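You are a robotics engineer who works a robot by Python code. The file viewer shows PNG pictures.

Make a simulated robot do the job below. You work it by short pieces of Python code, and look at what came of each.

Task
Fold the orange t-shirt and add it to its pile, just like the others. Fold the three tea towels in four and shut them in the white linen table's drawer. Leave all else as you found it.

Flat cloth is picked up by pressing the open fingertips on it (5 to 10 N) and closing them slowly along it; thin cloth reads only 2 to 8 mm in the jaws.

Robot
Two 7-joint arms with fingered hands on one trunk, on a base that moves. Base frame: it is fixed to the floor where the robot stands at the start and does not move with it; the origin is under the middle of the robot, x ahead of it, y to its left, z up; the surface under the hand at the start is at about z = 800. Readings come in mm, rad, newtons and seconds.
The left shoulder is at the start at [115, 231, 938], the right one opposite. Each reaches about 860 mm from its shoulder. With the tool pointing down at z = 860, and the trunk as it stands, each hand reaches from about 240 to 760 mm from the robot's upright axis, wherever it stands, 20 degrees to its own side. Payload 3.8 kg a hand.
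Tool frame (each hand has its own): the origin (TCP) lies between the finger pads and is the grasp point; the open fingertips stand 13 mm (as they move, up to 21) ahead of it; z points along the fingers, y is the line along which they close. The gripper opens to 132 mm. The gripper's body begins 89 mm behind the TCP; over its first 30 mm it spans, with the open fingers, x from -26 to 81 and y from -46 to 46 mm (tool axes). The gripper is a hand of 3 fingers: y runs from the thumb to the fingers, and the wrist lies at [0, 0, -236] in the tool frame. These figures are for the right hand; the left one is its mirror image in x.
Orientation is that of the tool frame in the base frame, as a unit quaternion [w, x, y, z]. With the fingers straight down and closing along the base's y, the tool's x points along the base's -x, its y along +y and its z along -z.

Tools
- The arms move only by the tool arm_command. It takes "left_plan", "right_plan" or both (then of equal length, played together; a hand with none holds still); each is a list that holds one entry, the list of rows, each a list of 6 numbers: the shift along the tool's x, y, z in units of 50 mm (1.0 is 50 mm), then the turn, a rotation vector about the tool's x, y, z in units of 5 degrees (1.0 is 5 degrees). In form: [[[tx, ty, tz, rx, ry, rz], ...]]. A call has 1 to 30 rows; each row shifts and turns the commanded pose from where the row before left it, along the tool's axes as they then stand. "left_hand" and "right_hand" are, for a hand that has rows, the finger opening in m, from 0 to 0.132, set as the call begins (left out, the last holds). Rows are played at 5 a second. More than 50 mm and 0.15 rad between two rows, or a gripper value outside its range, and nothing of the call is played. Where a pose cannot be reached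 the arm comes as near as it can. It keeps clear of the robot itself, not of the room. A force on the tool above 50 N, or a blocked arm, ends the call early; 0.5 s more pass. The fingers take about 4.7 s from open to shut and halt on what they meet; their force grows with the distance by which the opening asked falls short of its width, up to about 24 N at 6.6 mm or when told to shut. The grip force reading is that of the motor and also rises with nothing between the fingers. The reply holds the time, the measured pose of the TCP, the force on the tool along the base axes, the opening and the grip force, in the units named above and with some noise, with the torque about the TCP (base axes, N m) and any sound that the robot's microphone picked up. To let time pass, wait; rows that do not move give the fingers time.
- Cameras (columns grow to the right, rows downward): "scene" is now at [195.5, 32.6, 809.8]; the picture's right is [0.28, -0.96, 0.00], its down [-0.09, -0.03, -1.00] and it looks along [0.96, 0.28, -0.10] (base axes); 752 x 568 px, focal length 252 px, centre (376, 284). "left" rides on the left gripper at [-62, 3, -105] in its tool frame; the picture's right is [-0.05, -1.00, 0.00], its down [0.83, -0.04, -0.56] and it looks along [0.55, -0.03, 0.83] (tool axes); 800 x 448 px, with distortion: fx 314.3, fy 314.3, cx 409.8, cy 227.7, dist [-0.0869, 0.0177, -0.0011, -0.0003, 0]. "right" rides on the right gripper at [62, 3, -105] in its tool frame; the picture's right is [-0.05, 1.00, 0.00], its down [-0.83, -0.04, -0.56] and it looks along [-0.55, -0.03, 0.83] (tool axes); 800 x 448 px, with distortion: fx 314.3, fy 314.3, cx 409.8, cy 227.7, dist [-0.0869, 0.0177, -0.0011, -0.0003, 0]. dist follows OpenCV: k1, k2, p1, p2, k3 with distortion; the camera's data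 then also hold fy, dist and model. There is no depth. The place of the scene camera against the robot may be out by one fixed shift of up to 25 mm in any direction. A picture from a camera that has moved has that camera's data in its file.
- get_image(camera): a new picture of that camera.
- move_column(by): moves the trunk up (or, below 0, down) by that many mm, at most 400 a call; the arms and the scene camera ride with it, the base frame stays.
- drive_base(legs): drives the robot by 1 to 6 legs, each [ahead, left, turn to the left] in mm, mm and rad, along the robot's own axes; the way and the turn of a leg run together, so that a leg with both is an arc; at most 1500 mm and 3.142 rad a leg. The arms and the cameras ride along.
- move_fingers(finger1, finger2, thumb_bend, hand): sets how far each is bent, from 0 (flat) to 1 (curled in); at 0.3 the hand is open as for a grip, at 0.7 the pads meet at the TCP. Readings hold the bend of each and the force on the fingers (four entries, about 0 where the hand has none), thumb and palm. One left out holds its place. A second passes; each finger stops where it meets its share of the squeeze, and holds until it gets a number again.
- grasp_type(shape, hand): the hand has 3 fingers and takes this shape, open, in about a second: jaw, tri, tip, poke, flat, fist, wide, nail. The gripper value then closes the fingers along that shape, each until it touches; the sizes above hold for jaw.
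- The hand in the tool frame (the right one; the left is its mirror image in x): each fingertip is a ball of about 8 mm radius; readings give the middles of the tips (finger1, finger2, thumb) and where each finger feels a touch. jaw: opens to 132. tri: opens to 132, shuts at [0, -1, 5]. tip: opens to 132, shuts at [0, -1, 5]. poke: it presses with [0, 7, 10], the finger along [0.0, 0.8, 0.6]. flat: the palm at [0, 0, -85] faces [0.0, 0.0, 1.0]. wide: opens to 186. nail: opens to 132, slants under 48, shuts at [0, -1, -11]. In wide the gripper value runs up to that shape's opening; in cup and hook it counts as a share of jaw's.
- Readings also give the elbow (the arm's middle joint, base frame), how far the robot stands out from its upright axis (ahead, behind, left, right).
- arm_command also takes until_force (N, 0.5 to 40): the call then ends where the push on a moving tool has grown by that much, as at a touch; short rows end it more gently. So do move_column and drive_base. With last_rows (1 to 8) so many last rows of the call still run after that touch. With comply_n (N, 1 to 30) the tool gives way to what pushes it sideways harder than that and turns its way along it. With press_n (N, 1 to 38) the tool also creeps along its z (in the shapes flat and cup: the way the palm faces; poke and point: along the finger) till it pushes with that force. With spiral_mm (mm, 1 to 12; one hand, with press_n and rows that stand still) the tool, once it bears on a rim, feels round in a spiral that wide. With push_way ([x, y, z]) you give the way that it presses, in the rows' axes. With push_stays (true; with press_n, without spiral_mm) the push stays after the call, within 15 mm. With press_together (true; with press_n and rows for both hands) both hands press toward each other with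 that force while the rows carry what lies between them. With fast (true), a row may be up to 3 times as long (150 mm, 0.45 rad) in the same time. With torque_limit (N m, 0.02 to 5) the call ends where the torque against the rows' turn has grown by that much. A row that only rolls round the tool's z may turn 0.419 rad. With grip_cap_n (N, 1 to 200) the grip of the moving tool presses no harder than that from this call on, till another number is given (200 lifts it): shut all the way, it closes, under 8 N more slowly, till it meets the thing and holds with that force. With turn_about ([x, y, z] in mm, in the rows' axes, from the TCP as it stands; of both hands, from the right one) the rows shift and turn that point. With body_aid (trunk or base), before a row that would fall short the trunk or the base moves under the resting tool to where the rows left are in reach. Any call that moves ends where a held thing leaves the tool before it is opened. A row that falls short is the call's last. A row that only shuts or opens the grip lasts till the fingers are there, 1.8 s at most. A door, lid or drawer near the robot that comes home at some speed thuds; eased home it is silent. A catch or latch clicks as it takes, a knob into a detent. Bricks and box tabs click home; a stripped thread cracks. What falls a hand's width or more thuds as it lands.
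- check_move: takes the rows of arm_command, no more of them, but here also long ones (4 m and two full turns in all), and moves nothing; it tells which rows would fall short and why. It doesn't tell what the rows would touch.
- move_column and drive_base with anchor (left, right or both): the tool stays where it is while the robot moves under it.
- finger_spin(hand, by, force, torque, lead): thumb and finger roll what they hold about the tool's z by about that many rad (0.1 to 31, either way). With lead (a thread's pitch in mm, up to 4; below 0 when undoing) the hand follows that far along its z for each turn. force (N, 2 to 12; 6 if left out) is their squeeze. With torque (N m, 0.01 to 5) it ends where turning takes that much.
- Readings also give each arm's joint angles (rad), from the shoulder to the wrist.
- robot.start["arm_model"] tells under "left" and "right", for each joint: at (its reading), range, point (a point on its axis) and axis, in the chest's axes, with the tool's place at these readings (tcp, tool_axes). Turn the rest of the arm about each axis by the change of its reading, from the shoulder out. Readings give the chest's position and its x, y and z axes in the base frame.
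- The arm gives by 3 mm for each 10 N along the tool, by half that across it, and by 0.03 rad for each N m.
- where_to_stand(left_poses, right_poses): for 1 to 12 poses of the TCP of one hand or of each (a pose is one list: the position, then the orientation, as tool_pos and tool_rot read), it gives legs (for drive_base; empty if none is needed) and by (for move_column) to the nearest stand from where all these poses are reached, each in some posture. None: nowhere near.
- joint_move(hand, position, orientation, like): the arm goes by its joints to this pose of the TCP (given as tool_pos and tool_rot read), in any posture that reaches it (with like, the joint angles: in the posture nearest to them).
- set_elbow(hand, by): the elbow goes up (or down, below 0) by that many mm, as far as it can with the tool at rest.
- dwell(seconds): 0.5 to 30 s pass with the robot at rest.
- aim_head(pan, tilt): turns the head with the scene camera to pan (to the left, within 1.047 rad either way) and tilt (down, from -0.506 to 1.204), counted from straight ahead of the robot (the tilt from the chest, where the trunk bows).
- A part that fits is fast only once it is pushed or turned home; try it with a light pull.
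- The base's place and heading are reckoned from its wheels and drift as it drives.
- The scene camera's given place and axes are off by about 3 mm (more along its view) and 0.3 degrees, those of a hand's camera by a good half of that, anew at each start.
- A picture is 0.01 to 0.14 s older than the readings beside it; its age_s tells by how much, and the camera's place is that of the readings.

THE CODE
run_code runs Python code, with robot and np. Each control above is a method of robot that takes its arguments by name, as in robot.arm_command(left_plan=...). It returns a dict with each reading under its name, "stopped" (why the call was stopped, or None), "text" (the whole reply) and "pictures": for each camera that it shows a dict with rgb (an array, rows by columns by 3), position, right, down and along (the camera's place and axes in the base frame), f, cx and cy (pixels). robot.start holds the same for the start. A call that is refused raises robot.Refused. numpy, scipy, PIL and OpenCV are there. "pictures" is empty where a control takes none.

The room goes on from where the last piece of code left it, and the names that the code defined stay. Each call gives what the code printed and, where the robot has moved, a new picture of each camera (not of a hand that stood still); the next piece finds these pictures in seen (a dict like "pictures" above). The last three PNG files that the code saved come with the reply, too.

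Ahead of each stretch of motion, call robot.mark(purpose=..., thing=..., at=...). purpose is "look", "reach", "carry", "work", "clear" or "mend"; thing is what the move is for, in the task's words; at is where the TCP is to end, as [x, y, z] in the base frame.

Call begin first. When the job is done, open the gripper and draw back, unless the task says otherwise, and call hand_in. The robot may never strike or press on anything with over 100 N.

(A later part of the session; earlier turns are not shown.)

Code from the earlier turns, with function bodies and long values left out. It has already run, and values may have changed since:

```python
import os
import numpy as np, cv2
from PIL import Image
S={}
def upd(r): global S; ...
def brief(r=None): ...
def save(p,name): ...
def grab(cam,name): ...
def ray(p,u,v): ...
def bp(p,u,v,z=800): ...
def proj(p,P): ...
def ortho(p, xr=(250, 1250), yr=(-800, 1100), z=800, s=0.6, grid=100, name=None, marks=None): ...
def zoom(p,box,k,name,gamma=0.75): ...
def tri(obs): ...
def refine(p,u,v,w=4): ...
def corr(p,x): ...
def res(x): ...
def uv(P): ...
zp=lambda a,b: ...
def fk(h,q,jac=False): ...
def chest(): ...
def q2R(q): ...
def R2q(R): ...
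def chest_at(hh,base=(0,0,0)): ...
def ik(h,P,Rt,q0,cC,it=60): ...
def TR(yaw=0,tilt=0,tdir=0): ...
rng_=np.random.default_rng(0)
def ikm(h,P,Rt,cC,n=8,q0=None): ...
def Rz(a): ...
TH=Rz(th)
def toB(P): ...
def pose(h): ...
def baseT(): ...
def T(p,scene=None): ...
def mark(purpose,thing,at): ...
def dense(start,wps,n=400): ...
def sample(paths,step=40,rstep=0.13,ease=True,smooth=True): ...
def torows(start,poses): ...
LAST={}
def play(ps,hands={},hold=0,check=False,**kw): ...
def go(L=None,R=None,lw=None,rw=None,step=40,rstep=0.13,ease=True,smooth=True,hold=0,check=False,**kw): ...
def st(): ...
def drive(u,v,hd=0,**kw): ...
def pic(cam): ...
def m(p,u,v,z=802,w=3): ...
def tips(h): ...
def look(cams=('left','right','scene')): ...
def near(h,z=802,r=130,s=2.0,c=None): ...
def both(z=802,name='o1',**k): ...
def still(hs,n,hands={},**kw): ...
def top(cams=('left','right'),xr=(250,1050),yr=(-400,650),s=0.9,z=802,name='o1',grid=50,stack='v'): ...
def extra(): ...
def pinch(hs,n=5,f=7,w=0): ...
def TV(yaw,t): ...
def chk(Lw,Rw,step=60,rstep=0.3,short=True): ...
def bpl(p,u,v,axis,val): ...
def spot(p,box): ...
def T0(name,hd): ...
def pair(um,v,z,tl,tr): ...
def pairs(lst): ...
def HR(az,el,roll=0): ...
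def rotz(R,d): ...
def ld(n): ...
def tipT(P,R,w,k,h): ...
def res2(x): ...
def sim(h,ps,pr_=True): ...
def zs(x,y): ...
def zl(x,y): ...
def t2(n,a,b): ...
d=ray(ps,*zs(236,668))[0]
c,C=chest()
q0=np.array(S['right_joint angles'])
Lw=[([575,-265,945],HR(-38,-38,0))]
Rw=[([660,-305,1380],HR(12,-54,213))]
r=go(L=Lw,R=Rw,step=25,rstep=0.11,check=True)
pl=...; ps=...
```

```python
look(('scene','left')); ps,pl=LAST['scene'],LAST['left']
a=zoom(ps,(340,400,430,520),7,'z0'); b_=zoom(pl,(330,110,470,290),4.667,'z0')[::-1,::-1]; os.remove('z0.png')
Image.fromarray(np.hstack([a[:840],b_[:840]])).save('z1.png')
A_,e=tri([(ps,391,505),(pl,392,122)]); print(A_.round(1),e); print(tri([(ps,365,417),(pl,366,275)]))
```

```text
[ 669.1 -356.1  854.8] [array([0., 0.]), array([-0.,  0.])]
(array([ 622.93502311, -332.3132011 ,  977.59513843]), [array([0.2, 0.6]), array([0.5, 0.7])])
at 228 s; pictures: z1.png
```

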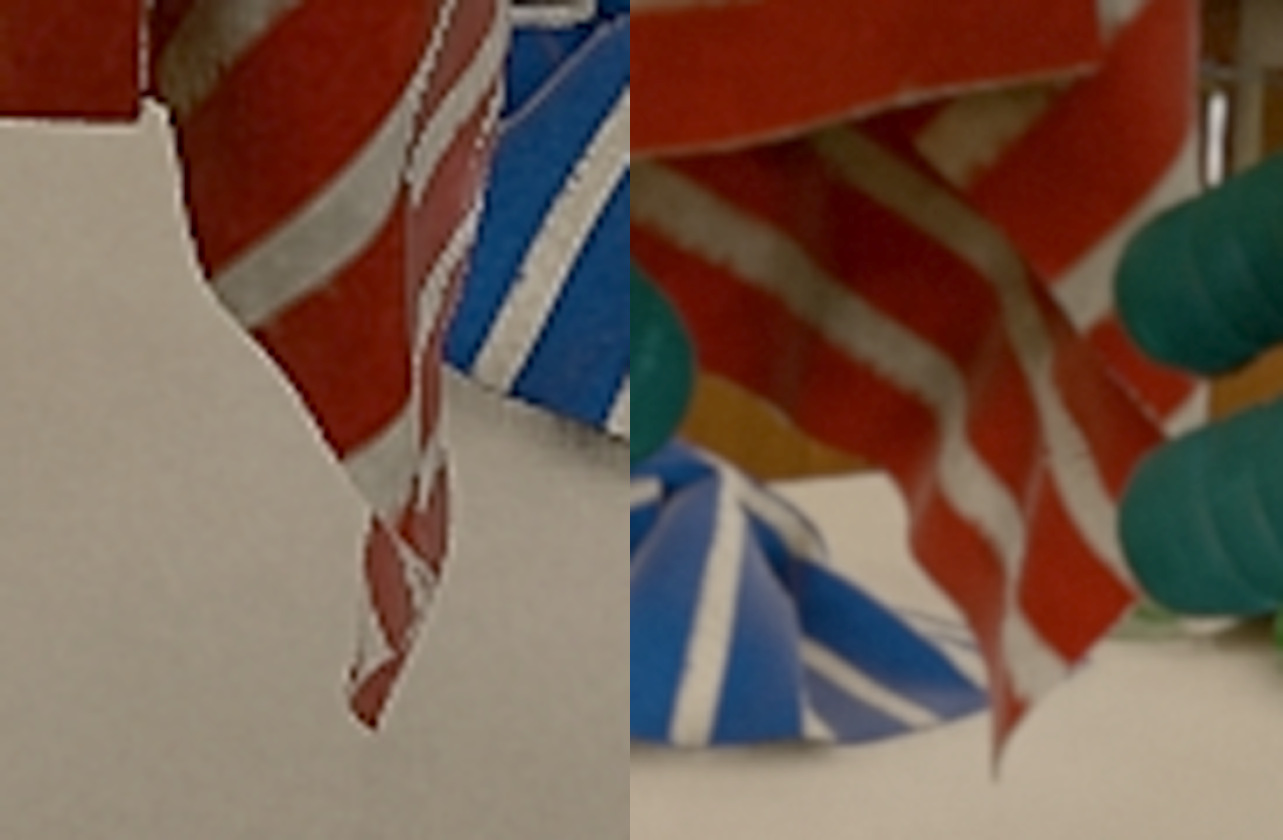

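```python
Rg=HR(-36,-34,0); G=np.array([668,-359,879.]); Pg=G-4.5*Rg[:,2]
Lw=[(Pg-50*Rg[:,2]+[0,0,-6],Rg),(Pg,Rg)]
r=go(L=Lw,step=[25,15],check=True)
if 'every row' in r['text']:
    mark('reach','red tea towel',Pg); go(L=Lw,step=[25,15]); st()
```

```text
9 rows; every row is in reach
left fingertips at the last pose, as now bent (base frame): [[693.0, -285.0, 868.0], [704.0, -292.0, 888.0], [723.0, -242.0, 879.0]]
t 230.5 base [ 1.59164e+02 -3.59493e+02 -1.40000e-02] h 260.0 stopped None sound None
  left [ 665.3 -356.7  881.4] yaw 144 z [ 0.67 -0.49 -0.56] F [ 0.   0.9 -0.1] w 35.4 gf 0.0 q [ 0.68  0.6  -0.79  2.01 -2.82  1.    2.18] elb z 954.0
  right [ 659.8 -305.2 1380.4] yaw -16 z [ 0.57  0.13 -0.81] F [-0.4  0.9 -0.2] w 0.0 gf 24.5 q [ 2.82  0.52 -2.05  1.07 -0.74  1.25  2.85] elb z 1494.1
at 231 s; pictures: scene, left
```

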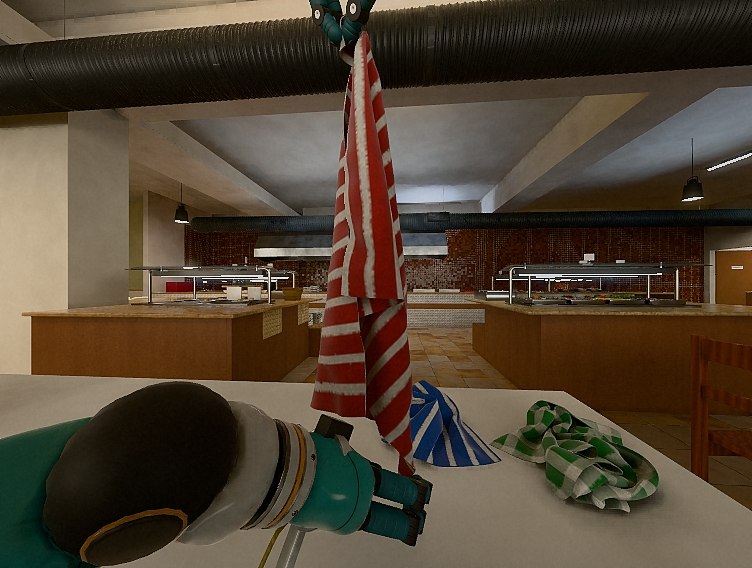

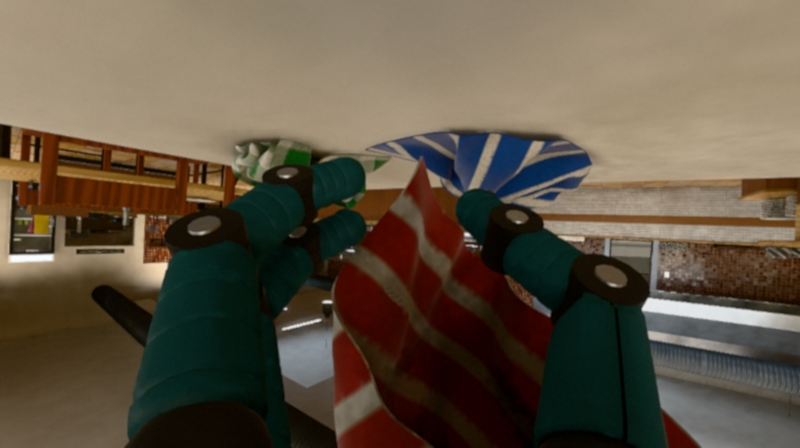

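```python
pl0,ps0=pl,ps; look(('scene','left')); ps,pl=LAST['scene'],LAST['left']
P,R=pose('left'); print('old tip ->',np.round(proj(pl,A_)),(R.T@(A_-P)).round(1))
for zz in (855,857,860): X=bp(pl,421,157,zz); print(X.round(0),(R.T@(X-P)).round(1))
a=zoom(ps,(360,400,450,540),6,'z0'); b_=zoom(ps0,(360,400,450,540),6,'z0'); c_=zoom(pl,(310,130,520,340),4,'z0')[::-1,::-1]; os.remove('z0.png')
Image.fromarray(np.hstack([b_,a,c_])).save('z1.png')
```

```text
old tip -> [420. 146.] [-20.5  -2.8  17.2]
[ 684. -365.  855.] [-10.5  -4.6  31.6]
[ 677. -360.  857.] [-13.6  -4.1  23.5]
[ 667. -354.  860.] [-18.2  -3.3  11.3]
at 231 s; pictures: z1.png
```

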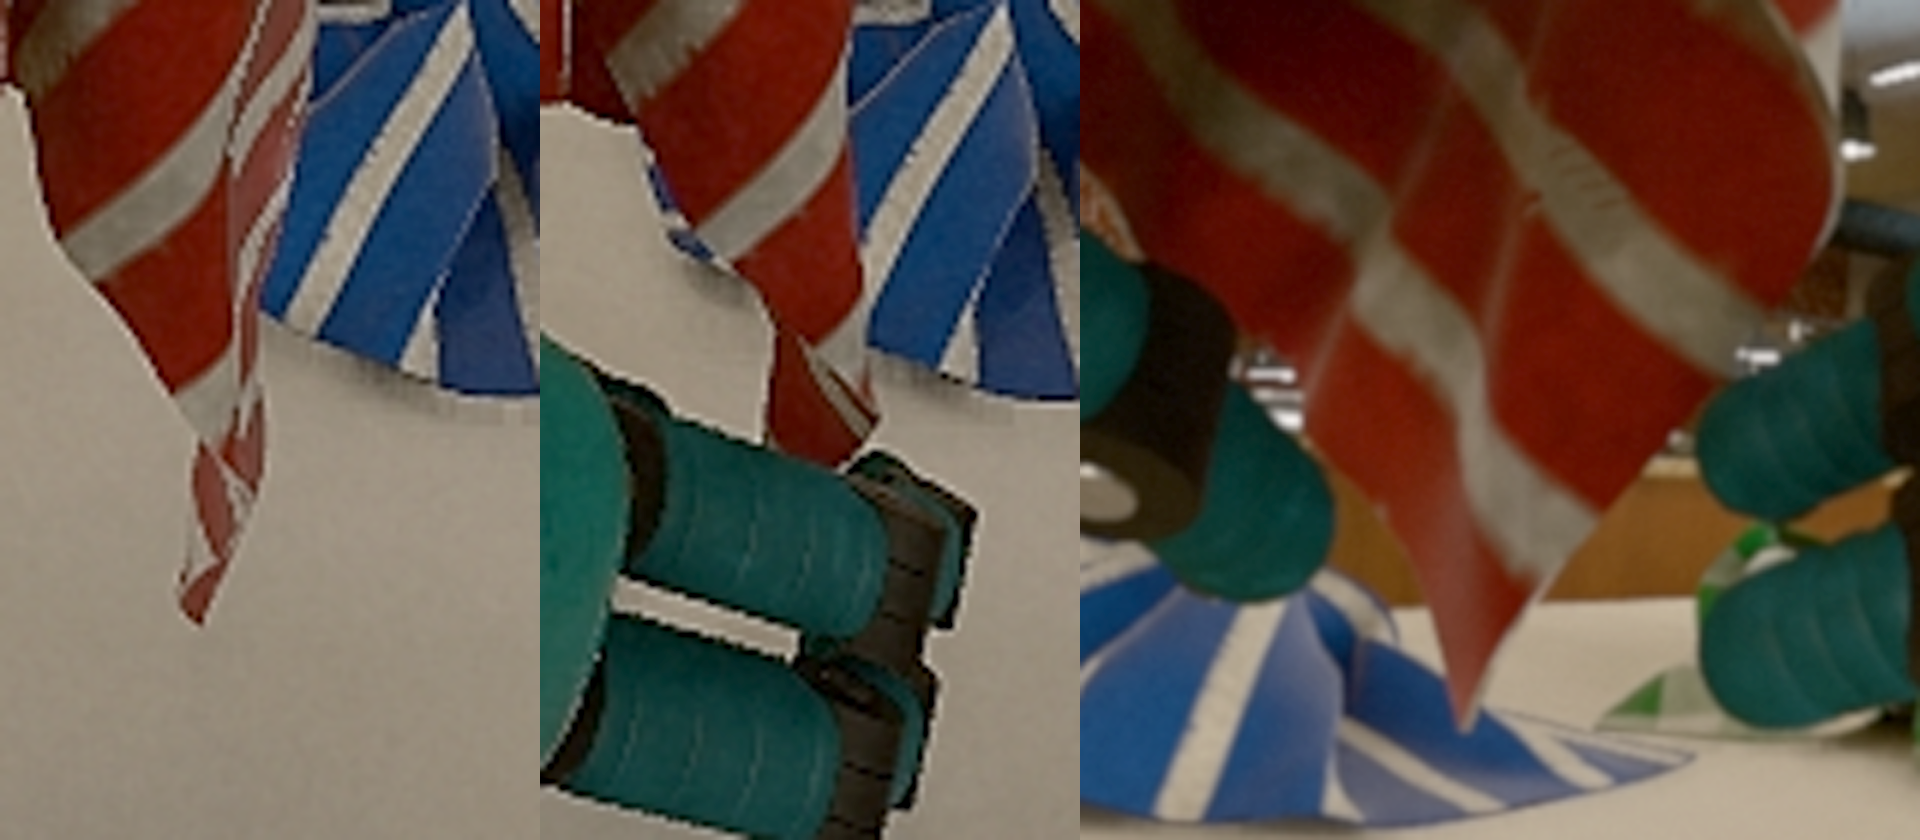

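```python
go(L=[P+R@np.array([-2,5,6.])],lw=58,step=3,hold=4); st()
look(('scene','left')); ps,pl=LAST['scene'],LAST['left']; P,R=pose('left')
a=zoom(ps,(360,400,450,540),6,'z0'); c_=zoom(pl,(310,130,520,340),4,'z0')[::-1,::-1]; os.remove('z0.png')
Image.fromarray(np.hstack([a,c_])).save('z1.png'); print(np.round(proj(pl,A_)),(R.T@(A_-P)).round(1))
```

```text
t 232.4 base [ 1.59164e+02 -3.59493e+02 -1.40000e-02] h 260.0 stopped None sound None
  left [ 665.2 -363.7  876.2] yaw 144 z [ 0.67 -0.49 -0.56] F [ 0.1  0.7 -0.1] w 57.1 gf 0.1 q [ 0.67  0.58 -0.8   1.99 -2.84  1.    2.18] elb z 950.1
  right [ 659.9 -305.2 1380.1] yaw -16 z [ 0.57  0.13 -0.81] F [-0.2  0.5 -0.8] w 0.0 gf 23.8 q [ 2.81  0.52 -2.05  1.07 -0.74  1.25  2.85] elb z 1494.1
[434. 156.] [-18.4  -8.6  10.9]
at 233 s; pictures: scene, left, z1.png
```

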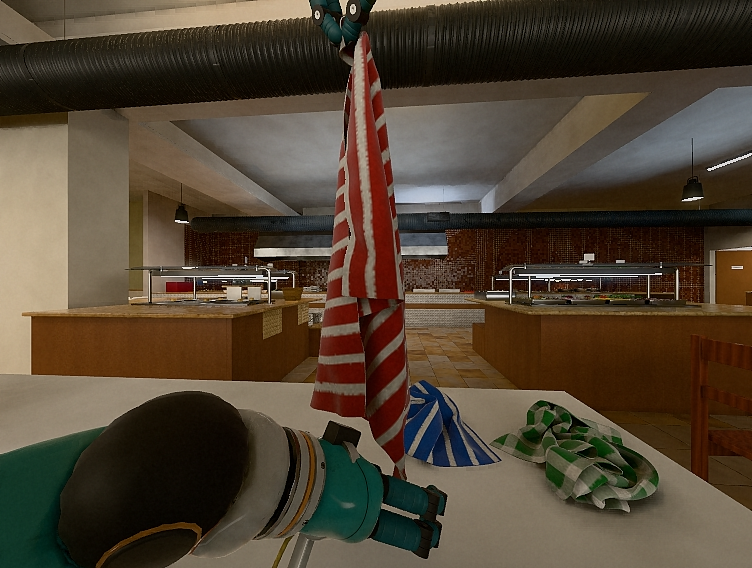

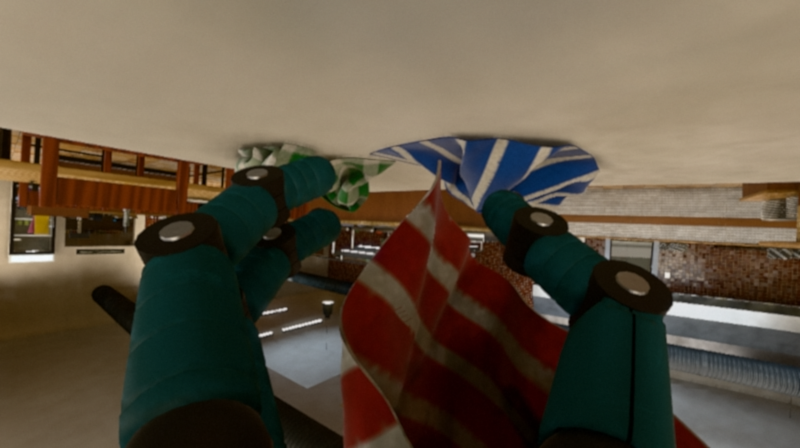

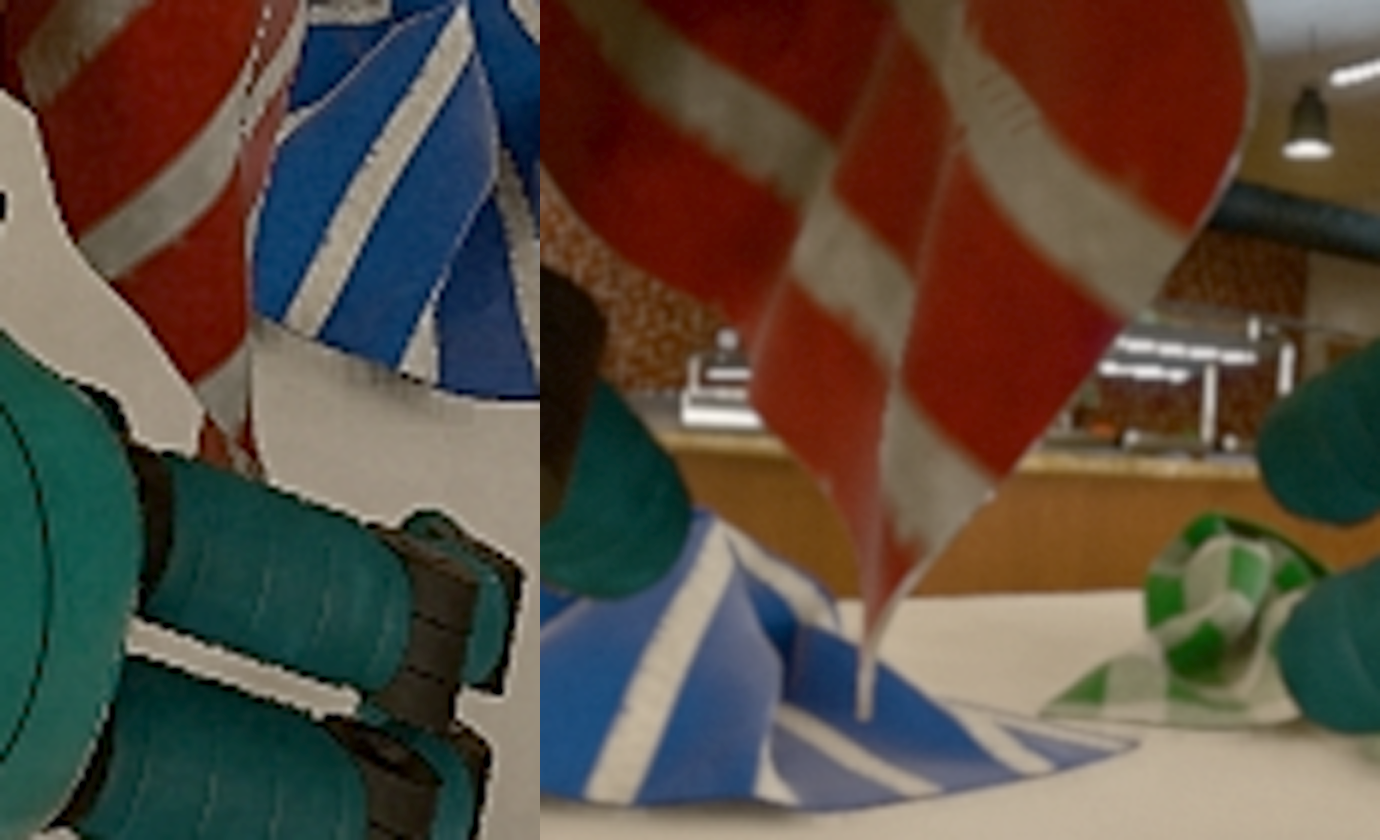

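```python
go(L=[P+R@np.array([3,-3,1.])],lw=0,step=2,hold=6); st(); print(S['left_fingertips'])
```

```text
t 241.0 base [ 1.59164e+02 -3.59493e+02 -1.40000e-02] h 260.0 stopped None sound None
  left [ 668.5 -362.3  878.1] yaw 144 z [ 0.67 -0.49 -0.56] F [-0.1  0.4 -0.1] w 0.0 gf 23.8 q [ 0.68  0.58 -0.79  1.99 -2.83  1.    2.18] elb z 950.9
  right [ 659.9 -305.2 1380.1] yaw -16 z [ 0.57  0.13 -0.81] F [-0.3  0.5 -0.7] w 0.0 gf 24.0 q [ 2.81  0.52 -2.05  1.07 -0.74  1.25  2.85] elb z 1494.1
[[-11.9, 3.8, 5.6], [11.9, 6.8, 5.3], [-0.2, -4.1, 5.1]]
at 241 s; pictures: scene, left
```

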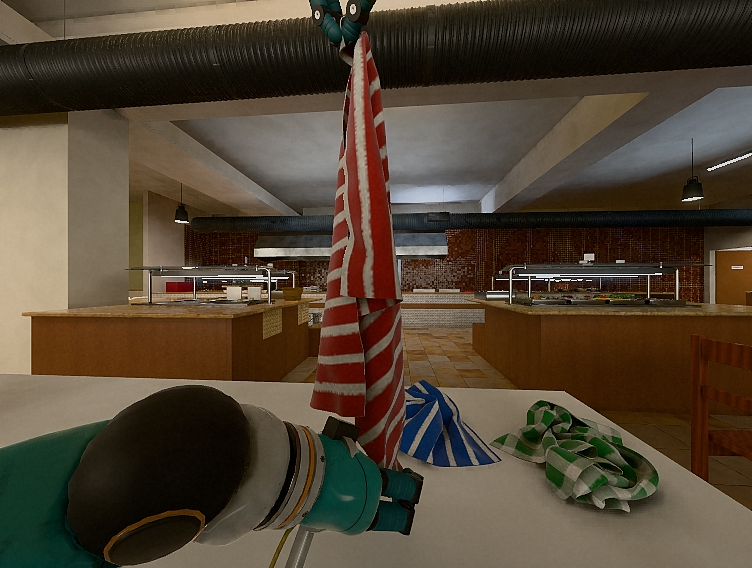

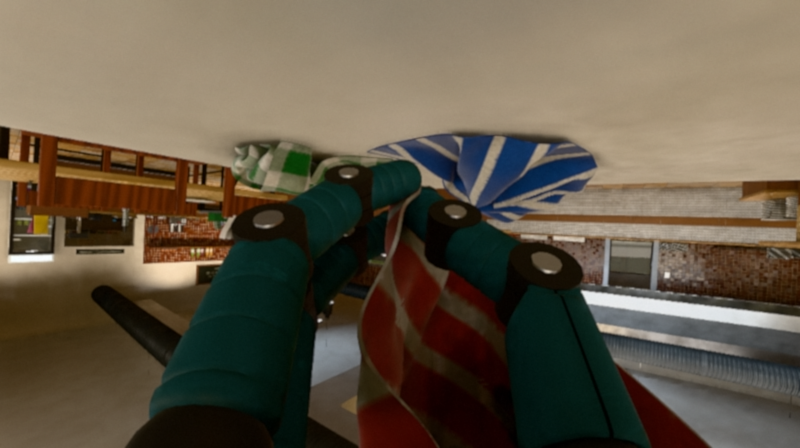

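```python
mid=np.array([620,-330,1130.]); Lw=[];Rw=[]
for a,uu,(az,el),(az2,el2,ro2) in ((20,655,(-50,-48),(25,-56,205)),(45,635,(-65,-58),(45,-60,195)),(70,610,(-80,-66),(70,-66,185)),(90,600,(-90,-72),(90,-72,180))):
    d=243*np.array([0,np.sin(np.radians(a)),-np.cos(np.radians(a))]); mid[0]=uu
    Lw.append((mid+d,HR(az,el,0))); Rw.append((mid-d,HR(az2,el2,ro2)))
ps_=sample({'left':Lw,'right':Rw},28); print(np.round([np.linalg.norm(a[0]-b[0]) for a,b in zip(ps_['left'],ps_['right'])]))
r=play(ps_,check=True)
if 'every row' in r['text']:
    mark('work','red tea towel',Lw[-1][0]); play(ps_,hold=3); st(); extra()
```

```text
[502. 495. 489. 486. 486. 486. 486. 486. 486. 486. 487. 488. 488. 486.
 484. 484. 485. 486.]
18 rows; every row is in reach
left fingertips at the last pose, as now bent (base frame): [[601.0, 5.0, 1120.0], [601.0, -18.0, 1126.0], [610.0, -5.0, 1124.0]]
right fingertips at the last pose, as now bent (base frame): [[669.0, -499.0, 1123.0], [669.0, -475.0, 1130.0], [677.0, -487.0, 1129.0]]
t 248.6 base [ 1.59164e+02 -3.59493e+02 -1.40000e-02] h 260.0 stopped None sound None
  left [ 599.9  -86.  1128.5] yaw 90 z [-0.   -0.32 -0.95] F [0.3 0.1 0.1] w 0.0 gf 23.9 q [ 1.3   1.36 -0.61  1.7  -1.18  1.79  0.79] elb z 1223.0
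  right [ 601.6 -574.8 1131.5] yaw 90 z [-0.    0.31 -0.95] F [ 0.1  0.4 -0.5] w 0.0 gf 24.2 q [ 2.18  1.35 -1.78  1.73 -0.85  1.33  0.68] elb z 1356.0
   >> stops so far: 1
at 249 s; pictures: scene, right, left
```

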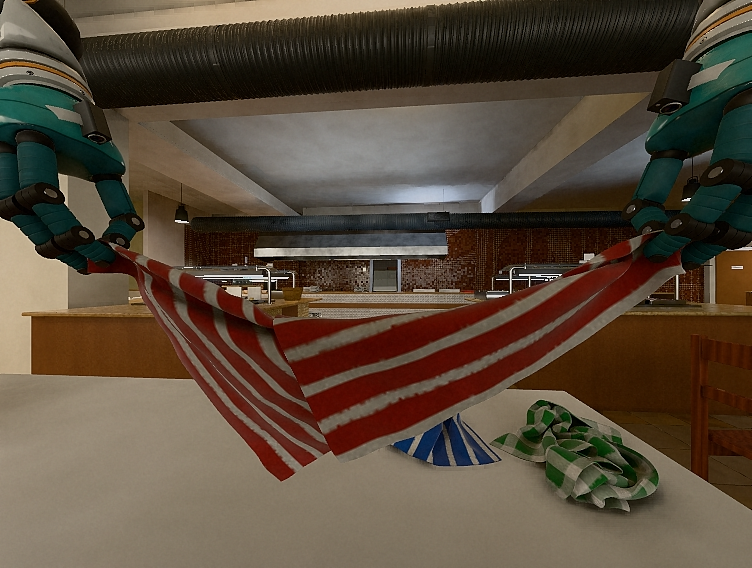

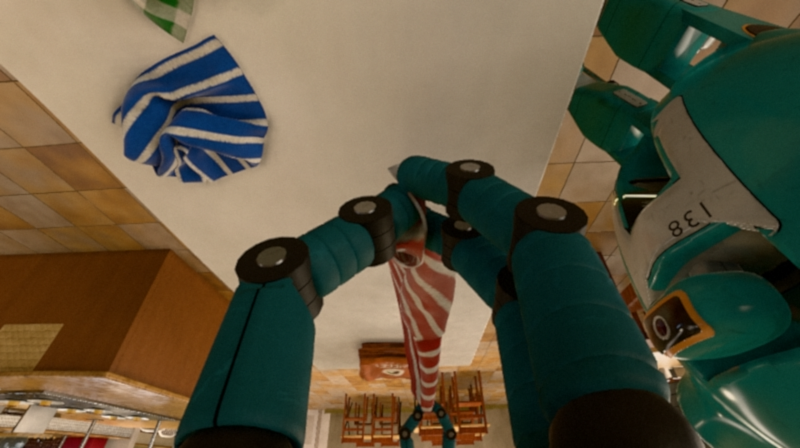

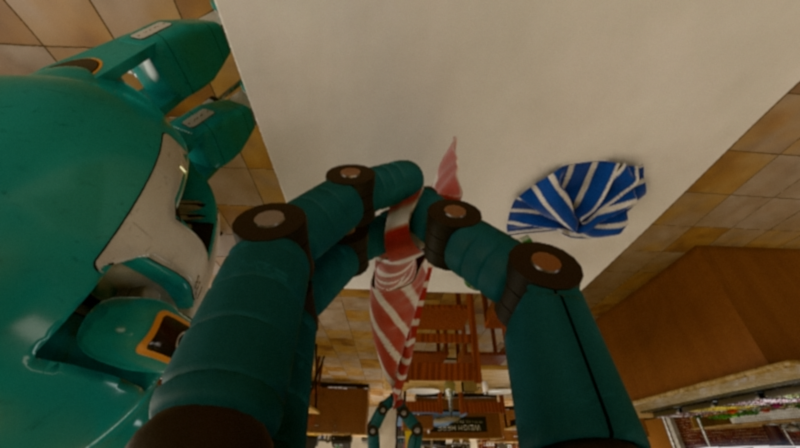

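```python
RLo,RRo=HR(-90,-75,0),HR(90,-75,180)
Lw=[([625,-83,1030],RLo),([590,-83,975],RLo),([520,-83,905],RLo),([470,-83,850],RLo)]
Rw=[([625,-578,1030],RRo),([590,-578,975],RRo),([520,-578,905],RRo),([470,-578,865],RRo)]
r=go(L=Lw,R=Rw,step=28,check=True)
if 'every row' in r['text']:
    mark('work','red tea towel',Lw[-1][0]); go(L=Lw,R=Rw,step=28); st(); extra()
    upd(robot.aim_head(pan=0.0,tilt=0.75)); look(); top(('scene',),xr=(400,850),yr=(-650,0),s=1.6)
```

```text
14 rows; every row is in reach
left fingertips at the last pose, as now bent (base frame): [[473.0, -8.0, 841.0], [473.0, -31.0, 846.0], [481.0, -18.0, 844.0]]
right fingertips at the last pose, as now bent (base frame): [[542.0, -520.0, 858.0], [539.0, -497.0, 862.0], [547.0, -508.0, 862.0]]
t 253.6 base [ 1.59164e+02 -3.59493e+02 -1.40000e-02] h 260.0 stopped None sound None
  left [470.8 -82.3 848.6] yaw 90 z [ 0.   -0.26 -0.97] F [-0.1  0.1  0.4] w 0.0 gf 23.7 q [ 0.6   1.53 -0.79  2.25 -1.64  1.09  0.86] elb z 1164.9
  right [ 470.3 -577.3  864.9] yaw 90 z [ 0.    0.26 -0.96] F [ 0.4 -0.2 -0.4] w 0.0 gf 24.1 q [ 1.83  1.36 -2.14  2.31 -1.64  0.65  1.17] elb z 1282.0
   >> stops so far: 1
at 256 s; pictures: scene, right, left, o1.png
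```

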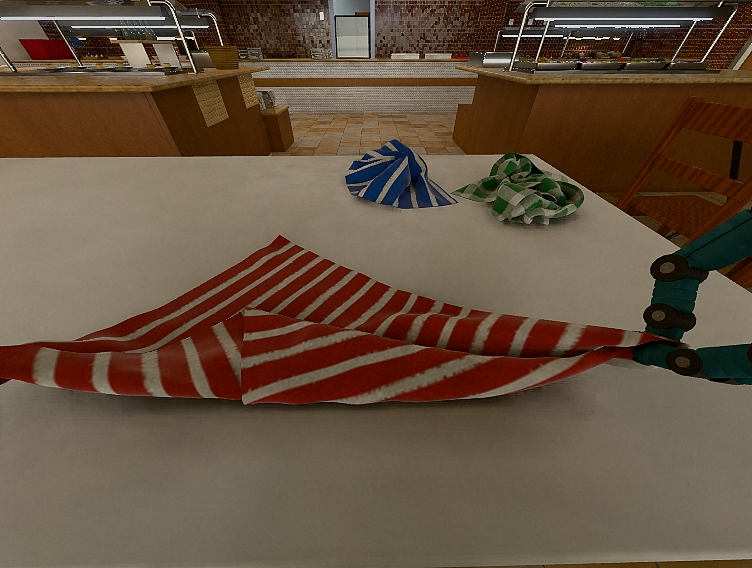

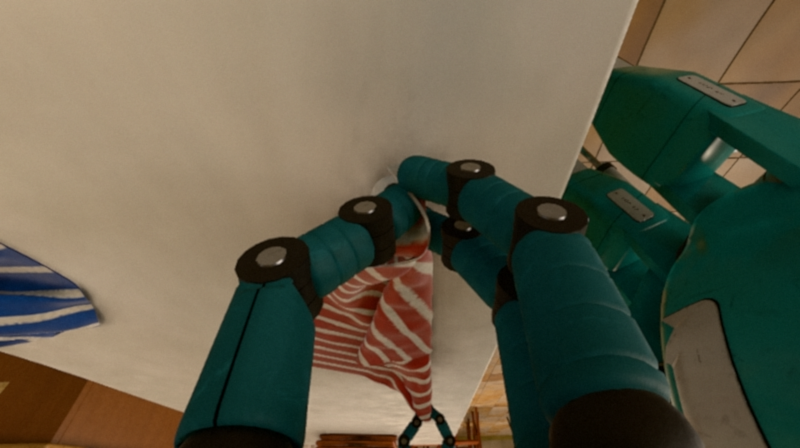

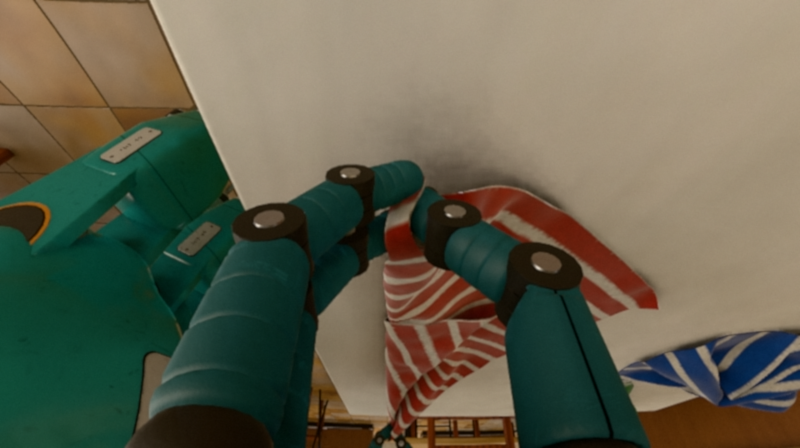

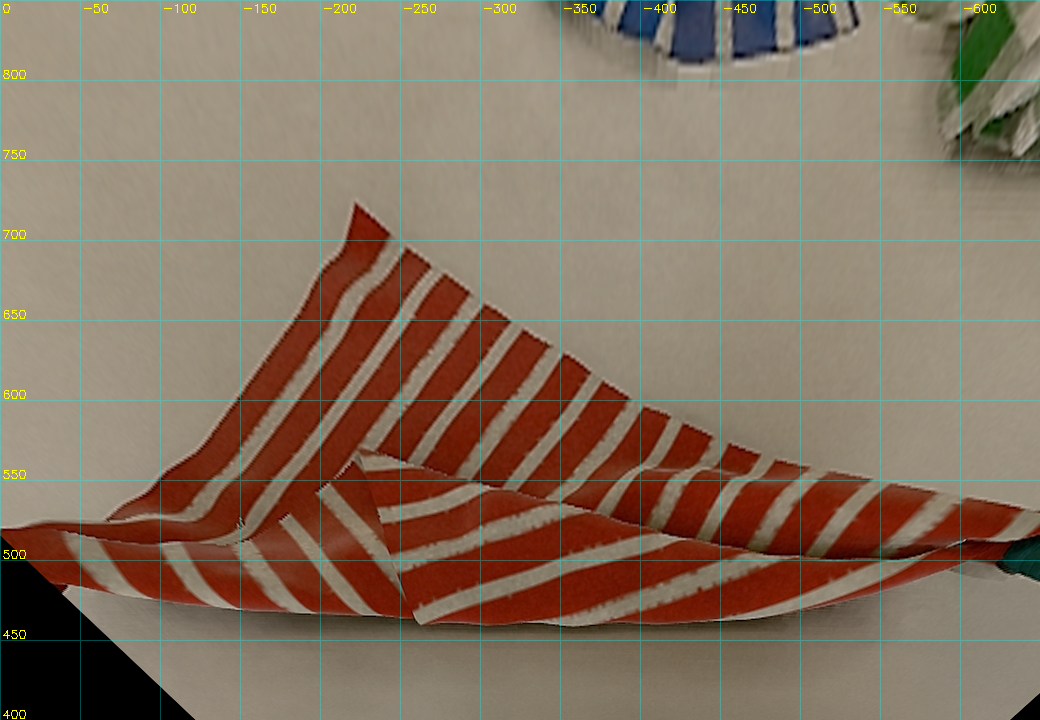

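```python
mark('reach','red tea towel',[689,-228,850])
Lw=[([470,-80,850],RLo),([480,-65,875],RLo),([590,-150,920],TR(55)),([686,-228,862],TR(10))]
r=go(L=Lw,lw=30,step=[0.8,12,35,35],check=True)
if 'every row' in r['text']:
    go(L=Lw,lw=30,step=[0.8,12,35,35]); st(); look(); both()
```

```text
19 rows; every row is in reach
left fingertips at the last pose, as now bent (base frame): [[721.0, -125.0, 857.0], [697.0, -129.0, 856.0], [712.0, -135.0, 857.0]]
t 260.9 base [ 1.59164e+02 -3.59493e+02 -1.40000e-02] h 260.0 stopped None sound None
  left [ 686.9 -226.6  862.7] yaw 10 z [-0.    0.01 -1.  ] F [-0.2 -0.2  0.5] w 31.6 gf 0.1 q [ 1.29  0.71 -1.09  1.4  -1.82  1.56 -0.47] elb z 1111.0
  right [ 470.6 -577.8  865.2] yaw 90 z [ 0.    0.26 -0.96] F [-0.1 -0.1 -0.5] w 0.0 gf 23.8 q [ 1.83  1.36 -2.14  2.31 -1.63  0.65  1.17] elb z 1282.0
at 261 s; pictures: scene, left, o1.png
```

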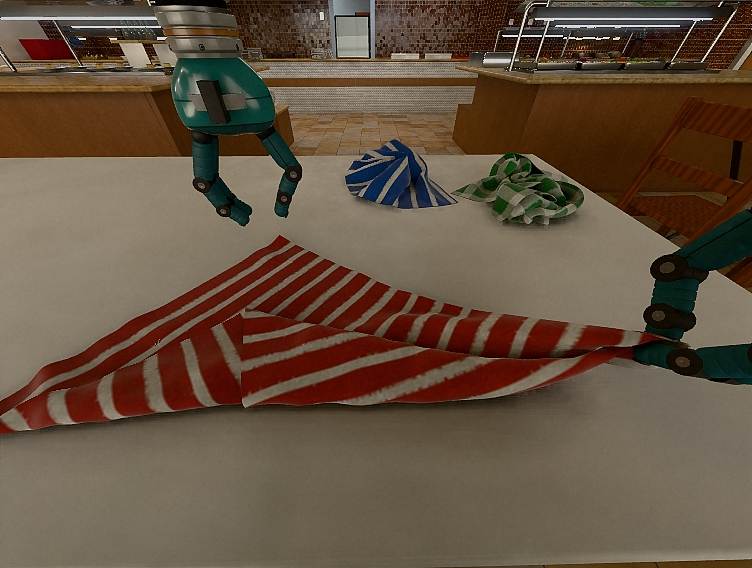

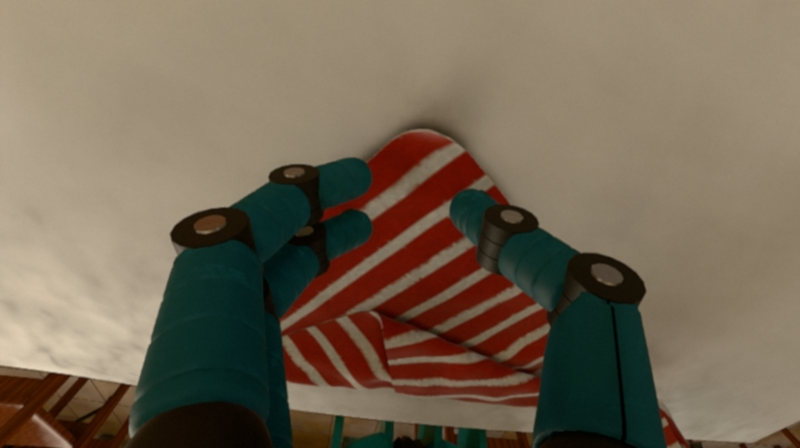

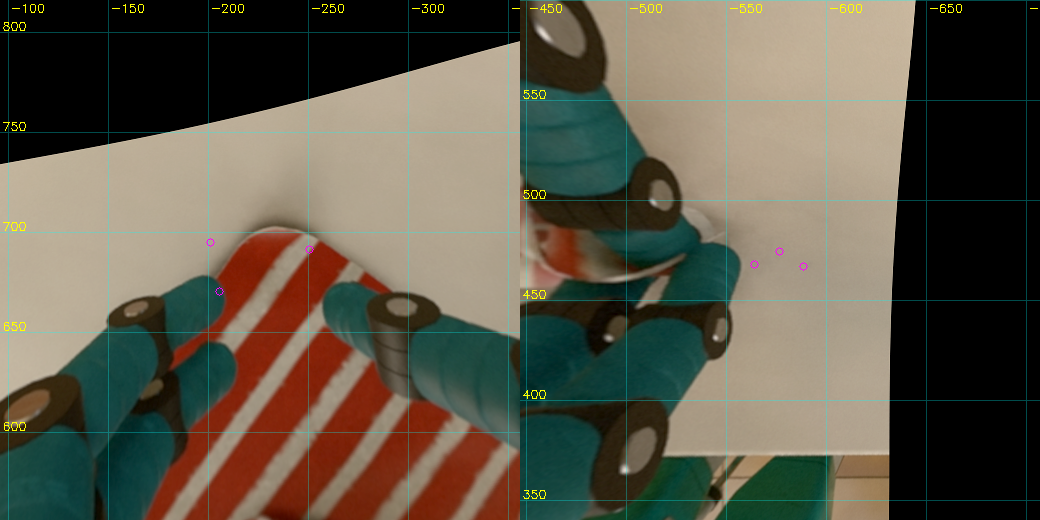

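```python
mark('reach','red tea towel',[676,-235,814])
go(L=[[677,-235,840],[676,-235,819]],step=[20,12])
pinch(('left',),n=4,f=6); print(S['left_fingertips'])
```

```text
t 263.1 base [ 1.59164e+02 -3.59493e+02 -1.40000e-02] h 260.0 stopped None sound None
  left [ 676.6 -235.2  813.1] yaw 10 z [-0.    0.01 -1.  ] F [-0.4  0.4  2.7] w 31.6 gf 0.1 q [ 1.23  0.67 -1.13  1.38 -1.88  1.48 -0.45] elb z 1086.1
  right [ 470.5 -577.8  865.3] yaw 90 z [ 0.    0.26 -0.96] F [-0.1  0.  -0.4] w 0.0 gf 24.2 q [ 1.83  1.36 -2.14  2.31 -1.63  0.65  1.17] elb z 1282.0
t 266.1 base [ 1.59164e+02 -3.59493e+02 -1.40000e-02] h 260.0 stopped None sound None
  left [ 676.1 -235.8  812.1] yaw 10 z [-0.    0.01 -1.  ] F [-0.8  0.2  7.3] w 0.0 gf 23.6 q [ 1.23  0.67 -1.13  1.38 -1.88  1.48 -0.45] elb z 1086.1
  right [ 470.3 -577.8  865.2] yaw 90 z [ 0.    0.26 -0.96] F [ 0.2  0.7 -0.4] w 0.0 gf 24.0 q [ 1.83  1.36 -2.14  2.31 -1.63  0.65  1.17] elb z 1282.0
   >> stops so far: 1
[[-12.3, 1.4, 4.0], [12.1, -0.1, 4.5], [-0.5, -1.0, 3.6]]
at 266 s; pictures: scene, left
```

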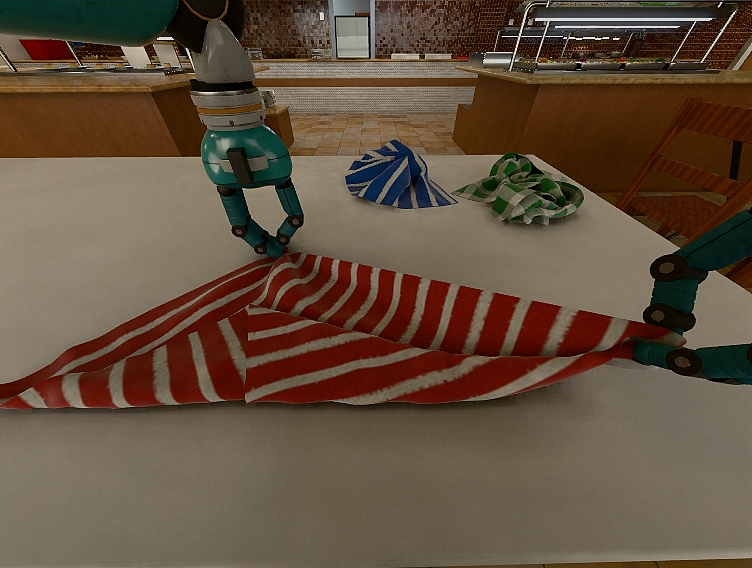

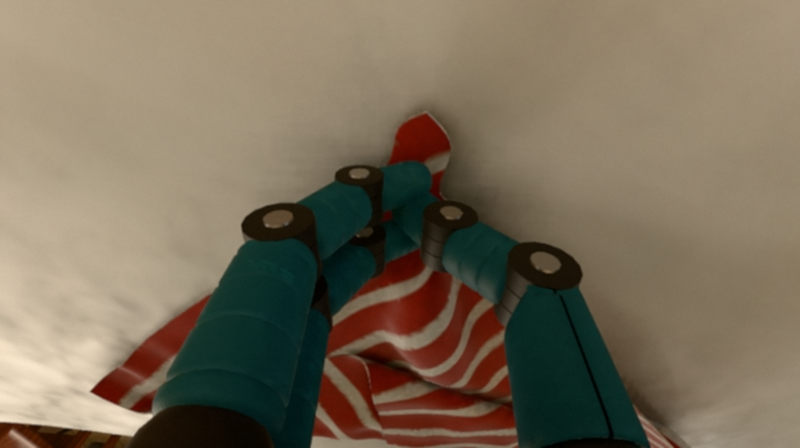

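```python
mark('work','red tea towel',[672,-238,835])
go(L=[[672,-238,835]],R=[[485,-565,868]],step=8); st(); print(S['left_fingertips'])
```

```text
t 267.5 base [ 1.59164e+02 -3.59493e+02 -1.40000e-02] h 260.0 stopped None sound None
  left [ 672.  -237.3  832.9] yaw 10 z [-0.    0.01 -1.  ] F [0.  0.1 0.4] w 0.0 gf 23.6 q [ 1.25  0.69 -1.12  1.43 -1.86  1.52 -0.42] elb z 1095.0
  right [ 485.  -565.6  867.8] yaw 90 z [ 0.    0.26 -0.96] F [-0.2  0.3 -0.1] w 0.0 gf 23.4 q [ 1.83  1.31 -2.11  2.27 -1.59  0.66  1.17] elb z 1282.1
[[-11.9, -0.3, 4.2], [12.0, -2.3, 3.4], [0.3, -0.1, 2.9]]
at 267 s; pictures: scene, right, left
```

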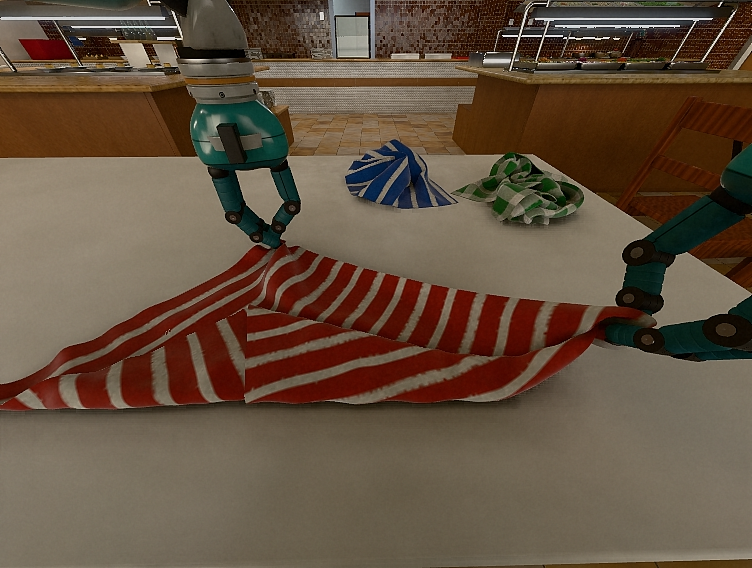

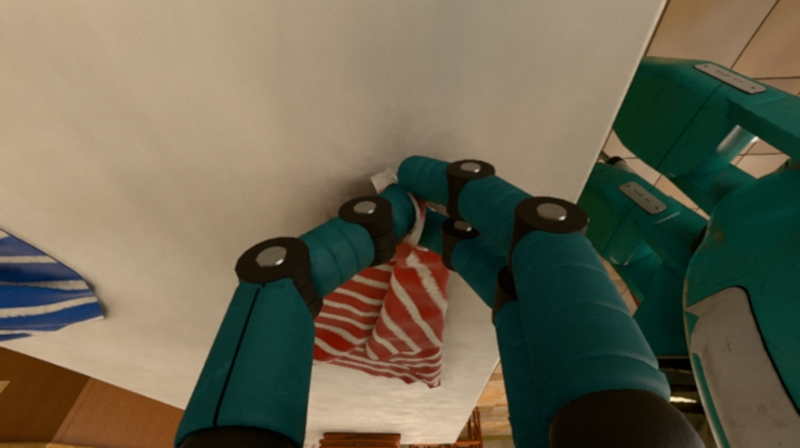

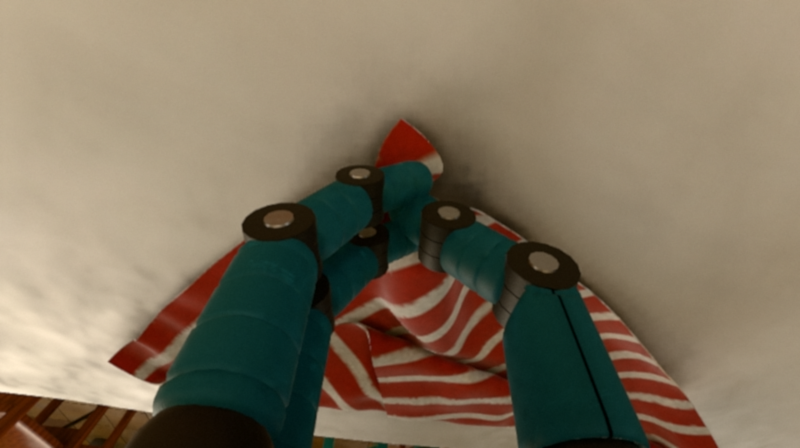

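```python
mark('mend','red tea towel',[668,-232,835])
go(L=[[668,-232,838]],lw=42,step=3,hold=3); st(); look(); both()
zoom(LAST['scene'],(200,190,360,310),6,'z1');
```

```text
t 268.9 base [ 1.59164e+02 -3.59493e+02 -1.40000e-02] h 260.0 stopped None sound None
  left [ 667.4 -232.   837.4] yaw 10 z [-0.    0.01 -1.  ] F [0.2 0.1 0.2] w 42.0 gf 0.1 q [ 1.25  0.72 -1.12  1.46 -1.85  1.52 -0.41] elb z 1097.1
  right [ 484.8 -565.7  867.6] yaw 90 z [ 0.    0.26 -0.96] F [-0.2  0.2 -0.1] w 0.0 gf 24.2 q [ 1.83  1.31 -2.11  2.27 -1.59  0.66  1.17] elb z 1282.1
at 269 s; pictures: scene, left, o1.png, z1.png
```

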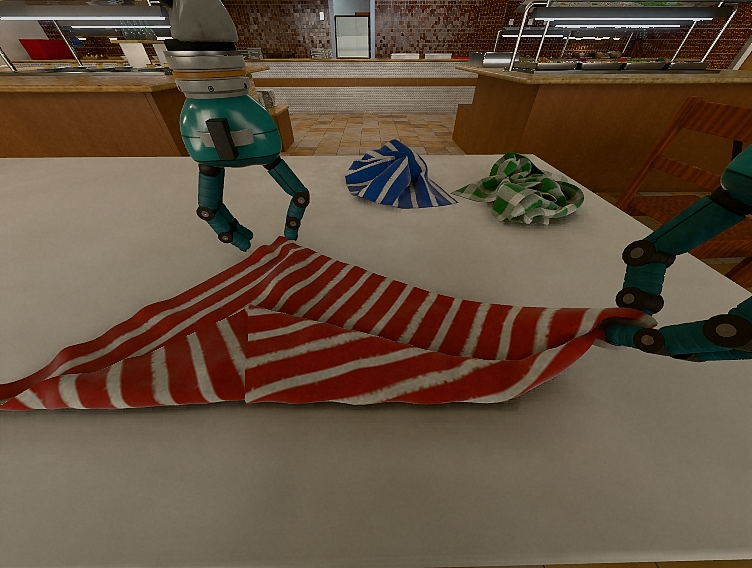

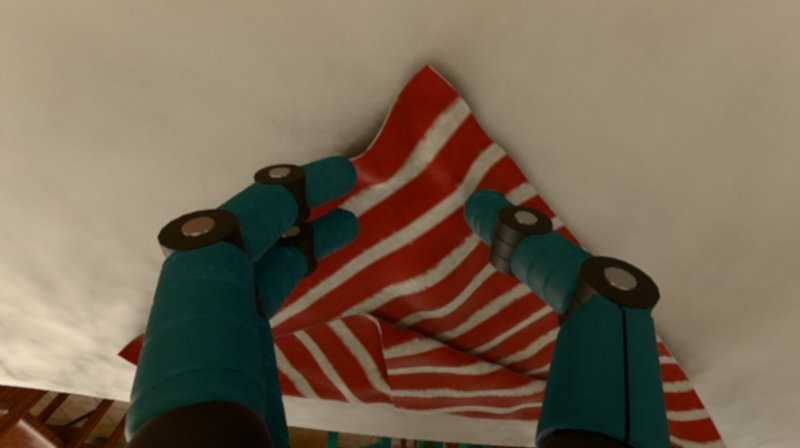

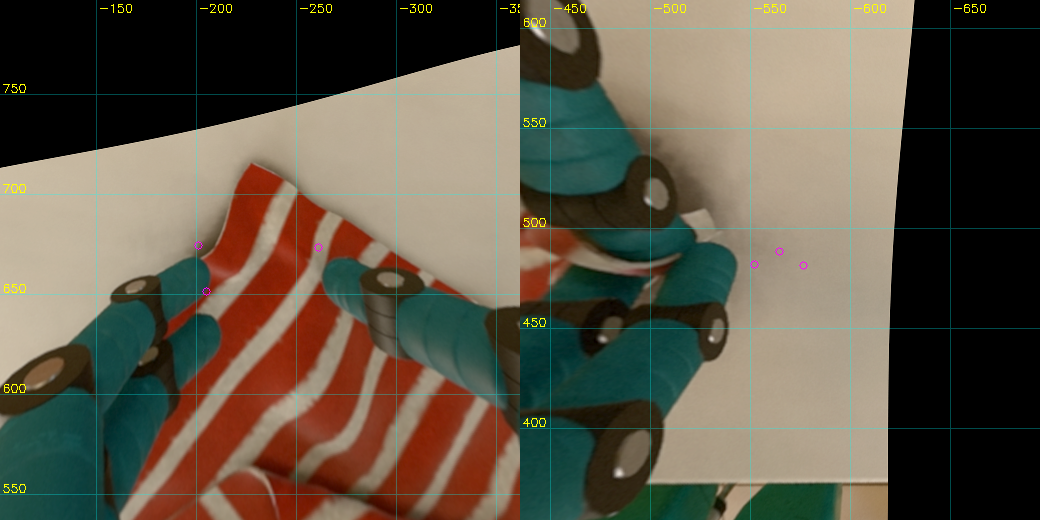

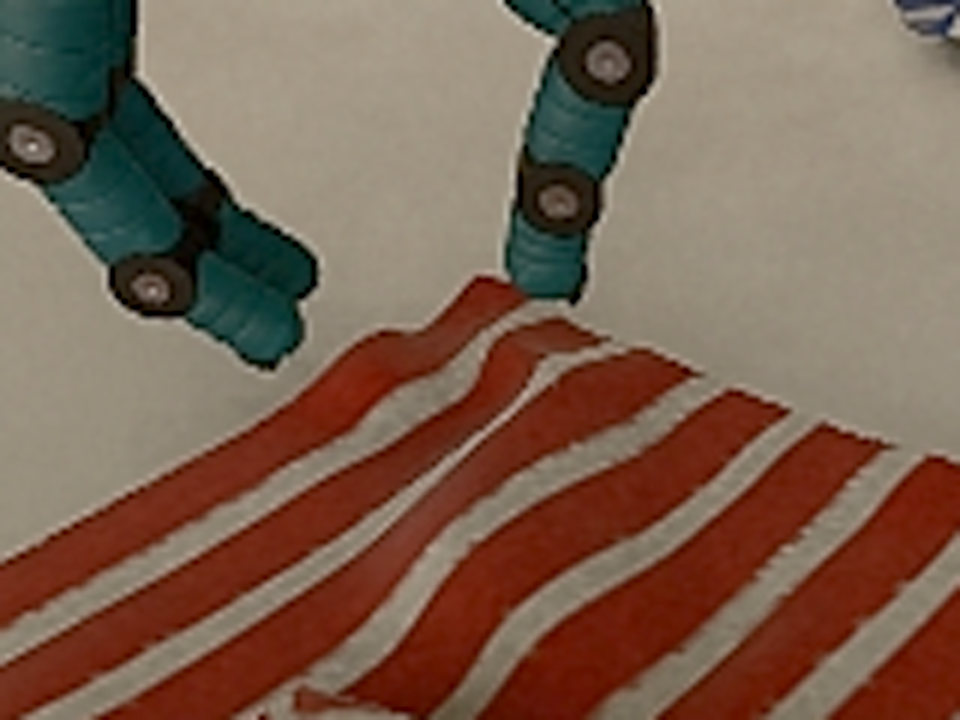

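```python
def pinch(hs,n=5,f=7,w=0):
    for i in range(3):
        still(hs,3,press_n=f)
        if min(S[h+'_ft_force'][2] for h in hs)>f-2.5: break
    print('pressed',[(pose(h)[0][2].round(1),S[h+'_ft_force'][2]) for h in hs])
    still(hs,n,{h:w for h in hs},press_n=f); st()
    for h in hs: print(S[h+'_fingertips'])
go(L=[[665,-239,825],[665,-239,815]],lw=46,step=[10,6])
pinch(('left',),n=6,f=8)
```

```text
pressed [(np.float64(812.8), 8.7)]
t 275.1 base [ 1.59164e+02 -3.59493e+02 -1.40000e-02] h 260.0 stopped None sound None
  left [ 666.2 -240.   812.9] yaw 10 z [ 0. -0. -1.] F [-0.9 -0.2  8.4] w 0.0 gf 23.8 q [ 1.22  0.68 -1.14  1.43 -1.88  1.48 -0.42] elb z 1084.8
  right [ 484.5 -565.7  867.5] yaw 90 z [ 0.    0.26 -0.96] F [-0.3  0.2 -0.1] w 0.0 gf 23.8 q [ 1.83  1.31 -2.11  2.27 -1.59  0.66  1.17] elb z 1282.1
[[-12.0, 3.8, 4.3], [12.3, 4.5, 4.9], [0.1, -6.5, 4.2]]
at 275 s; pictures: scene, left
```

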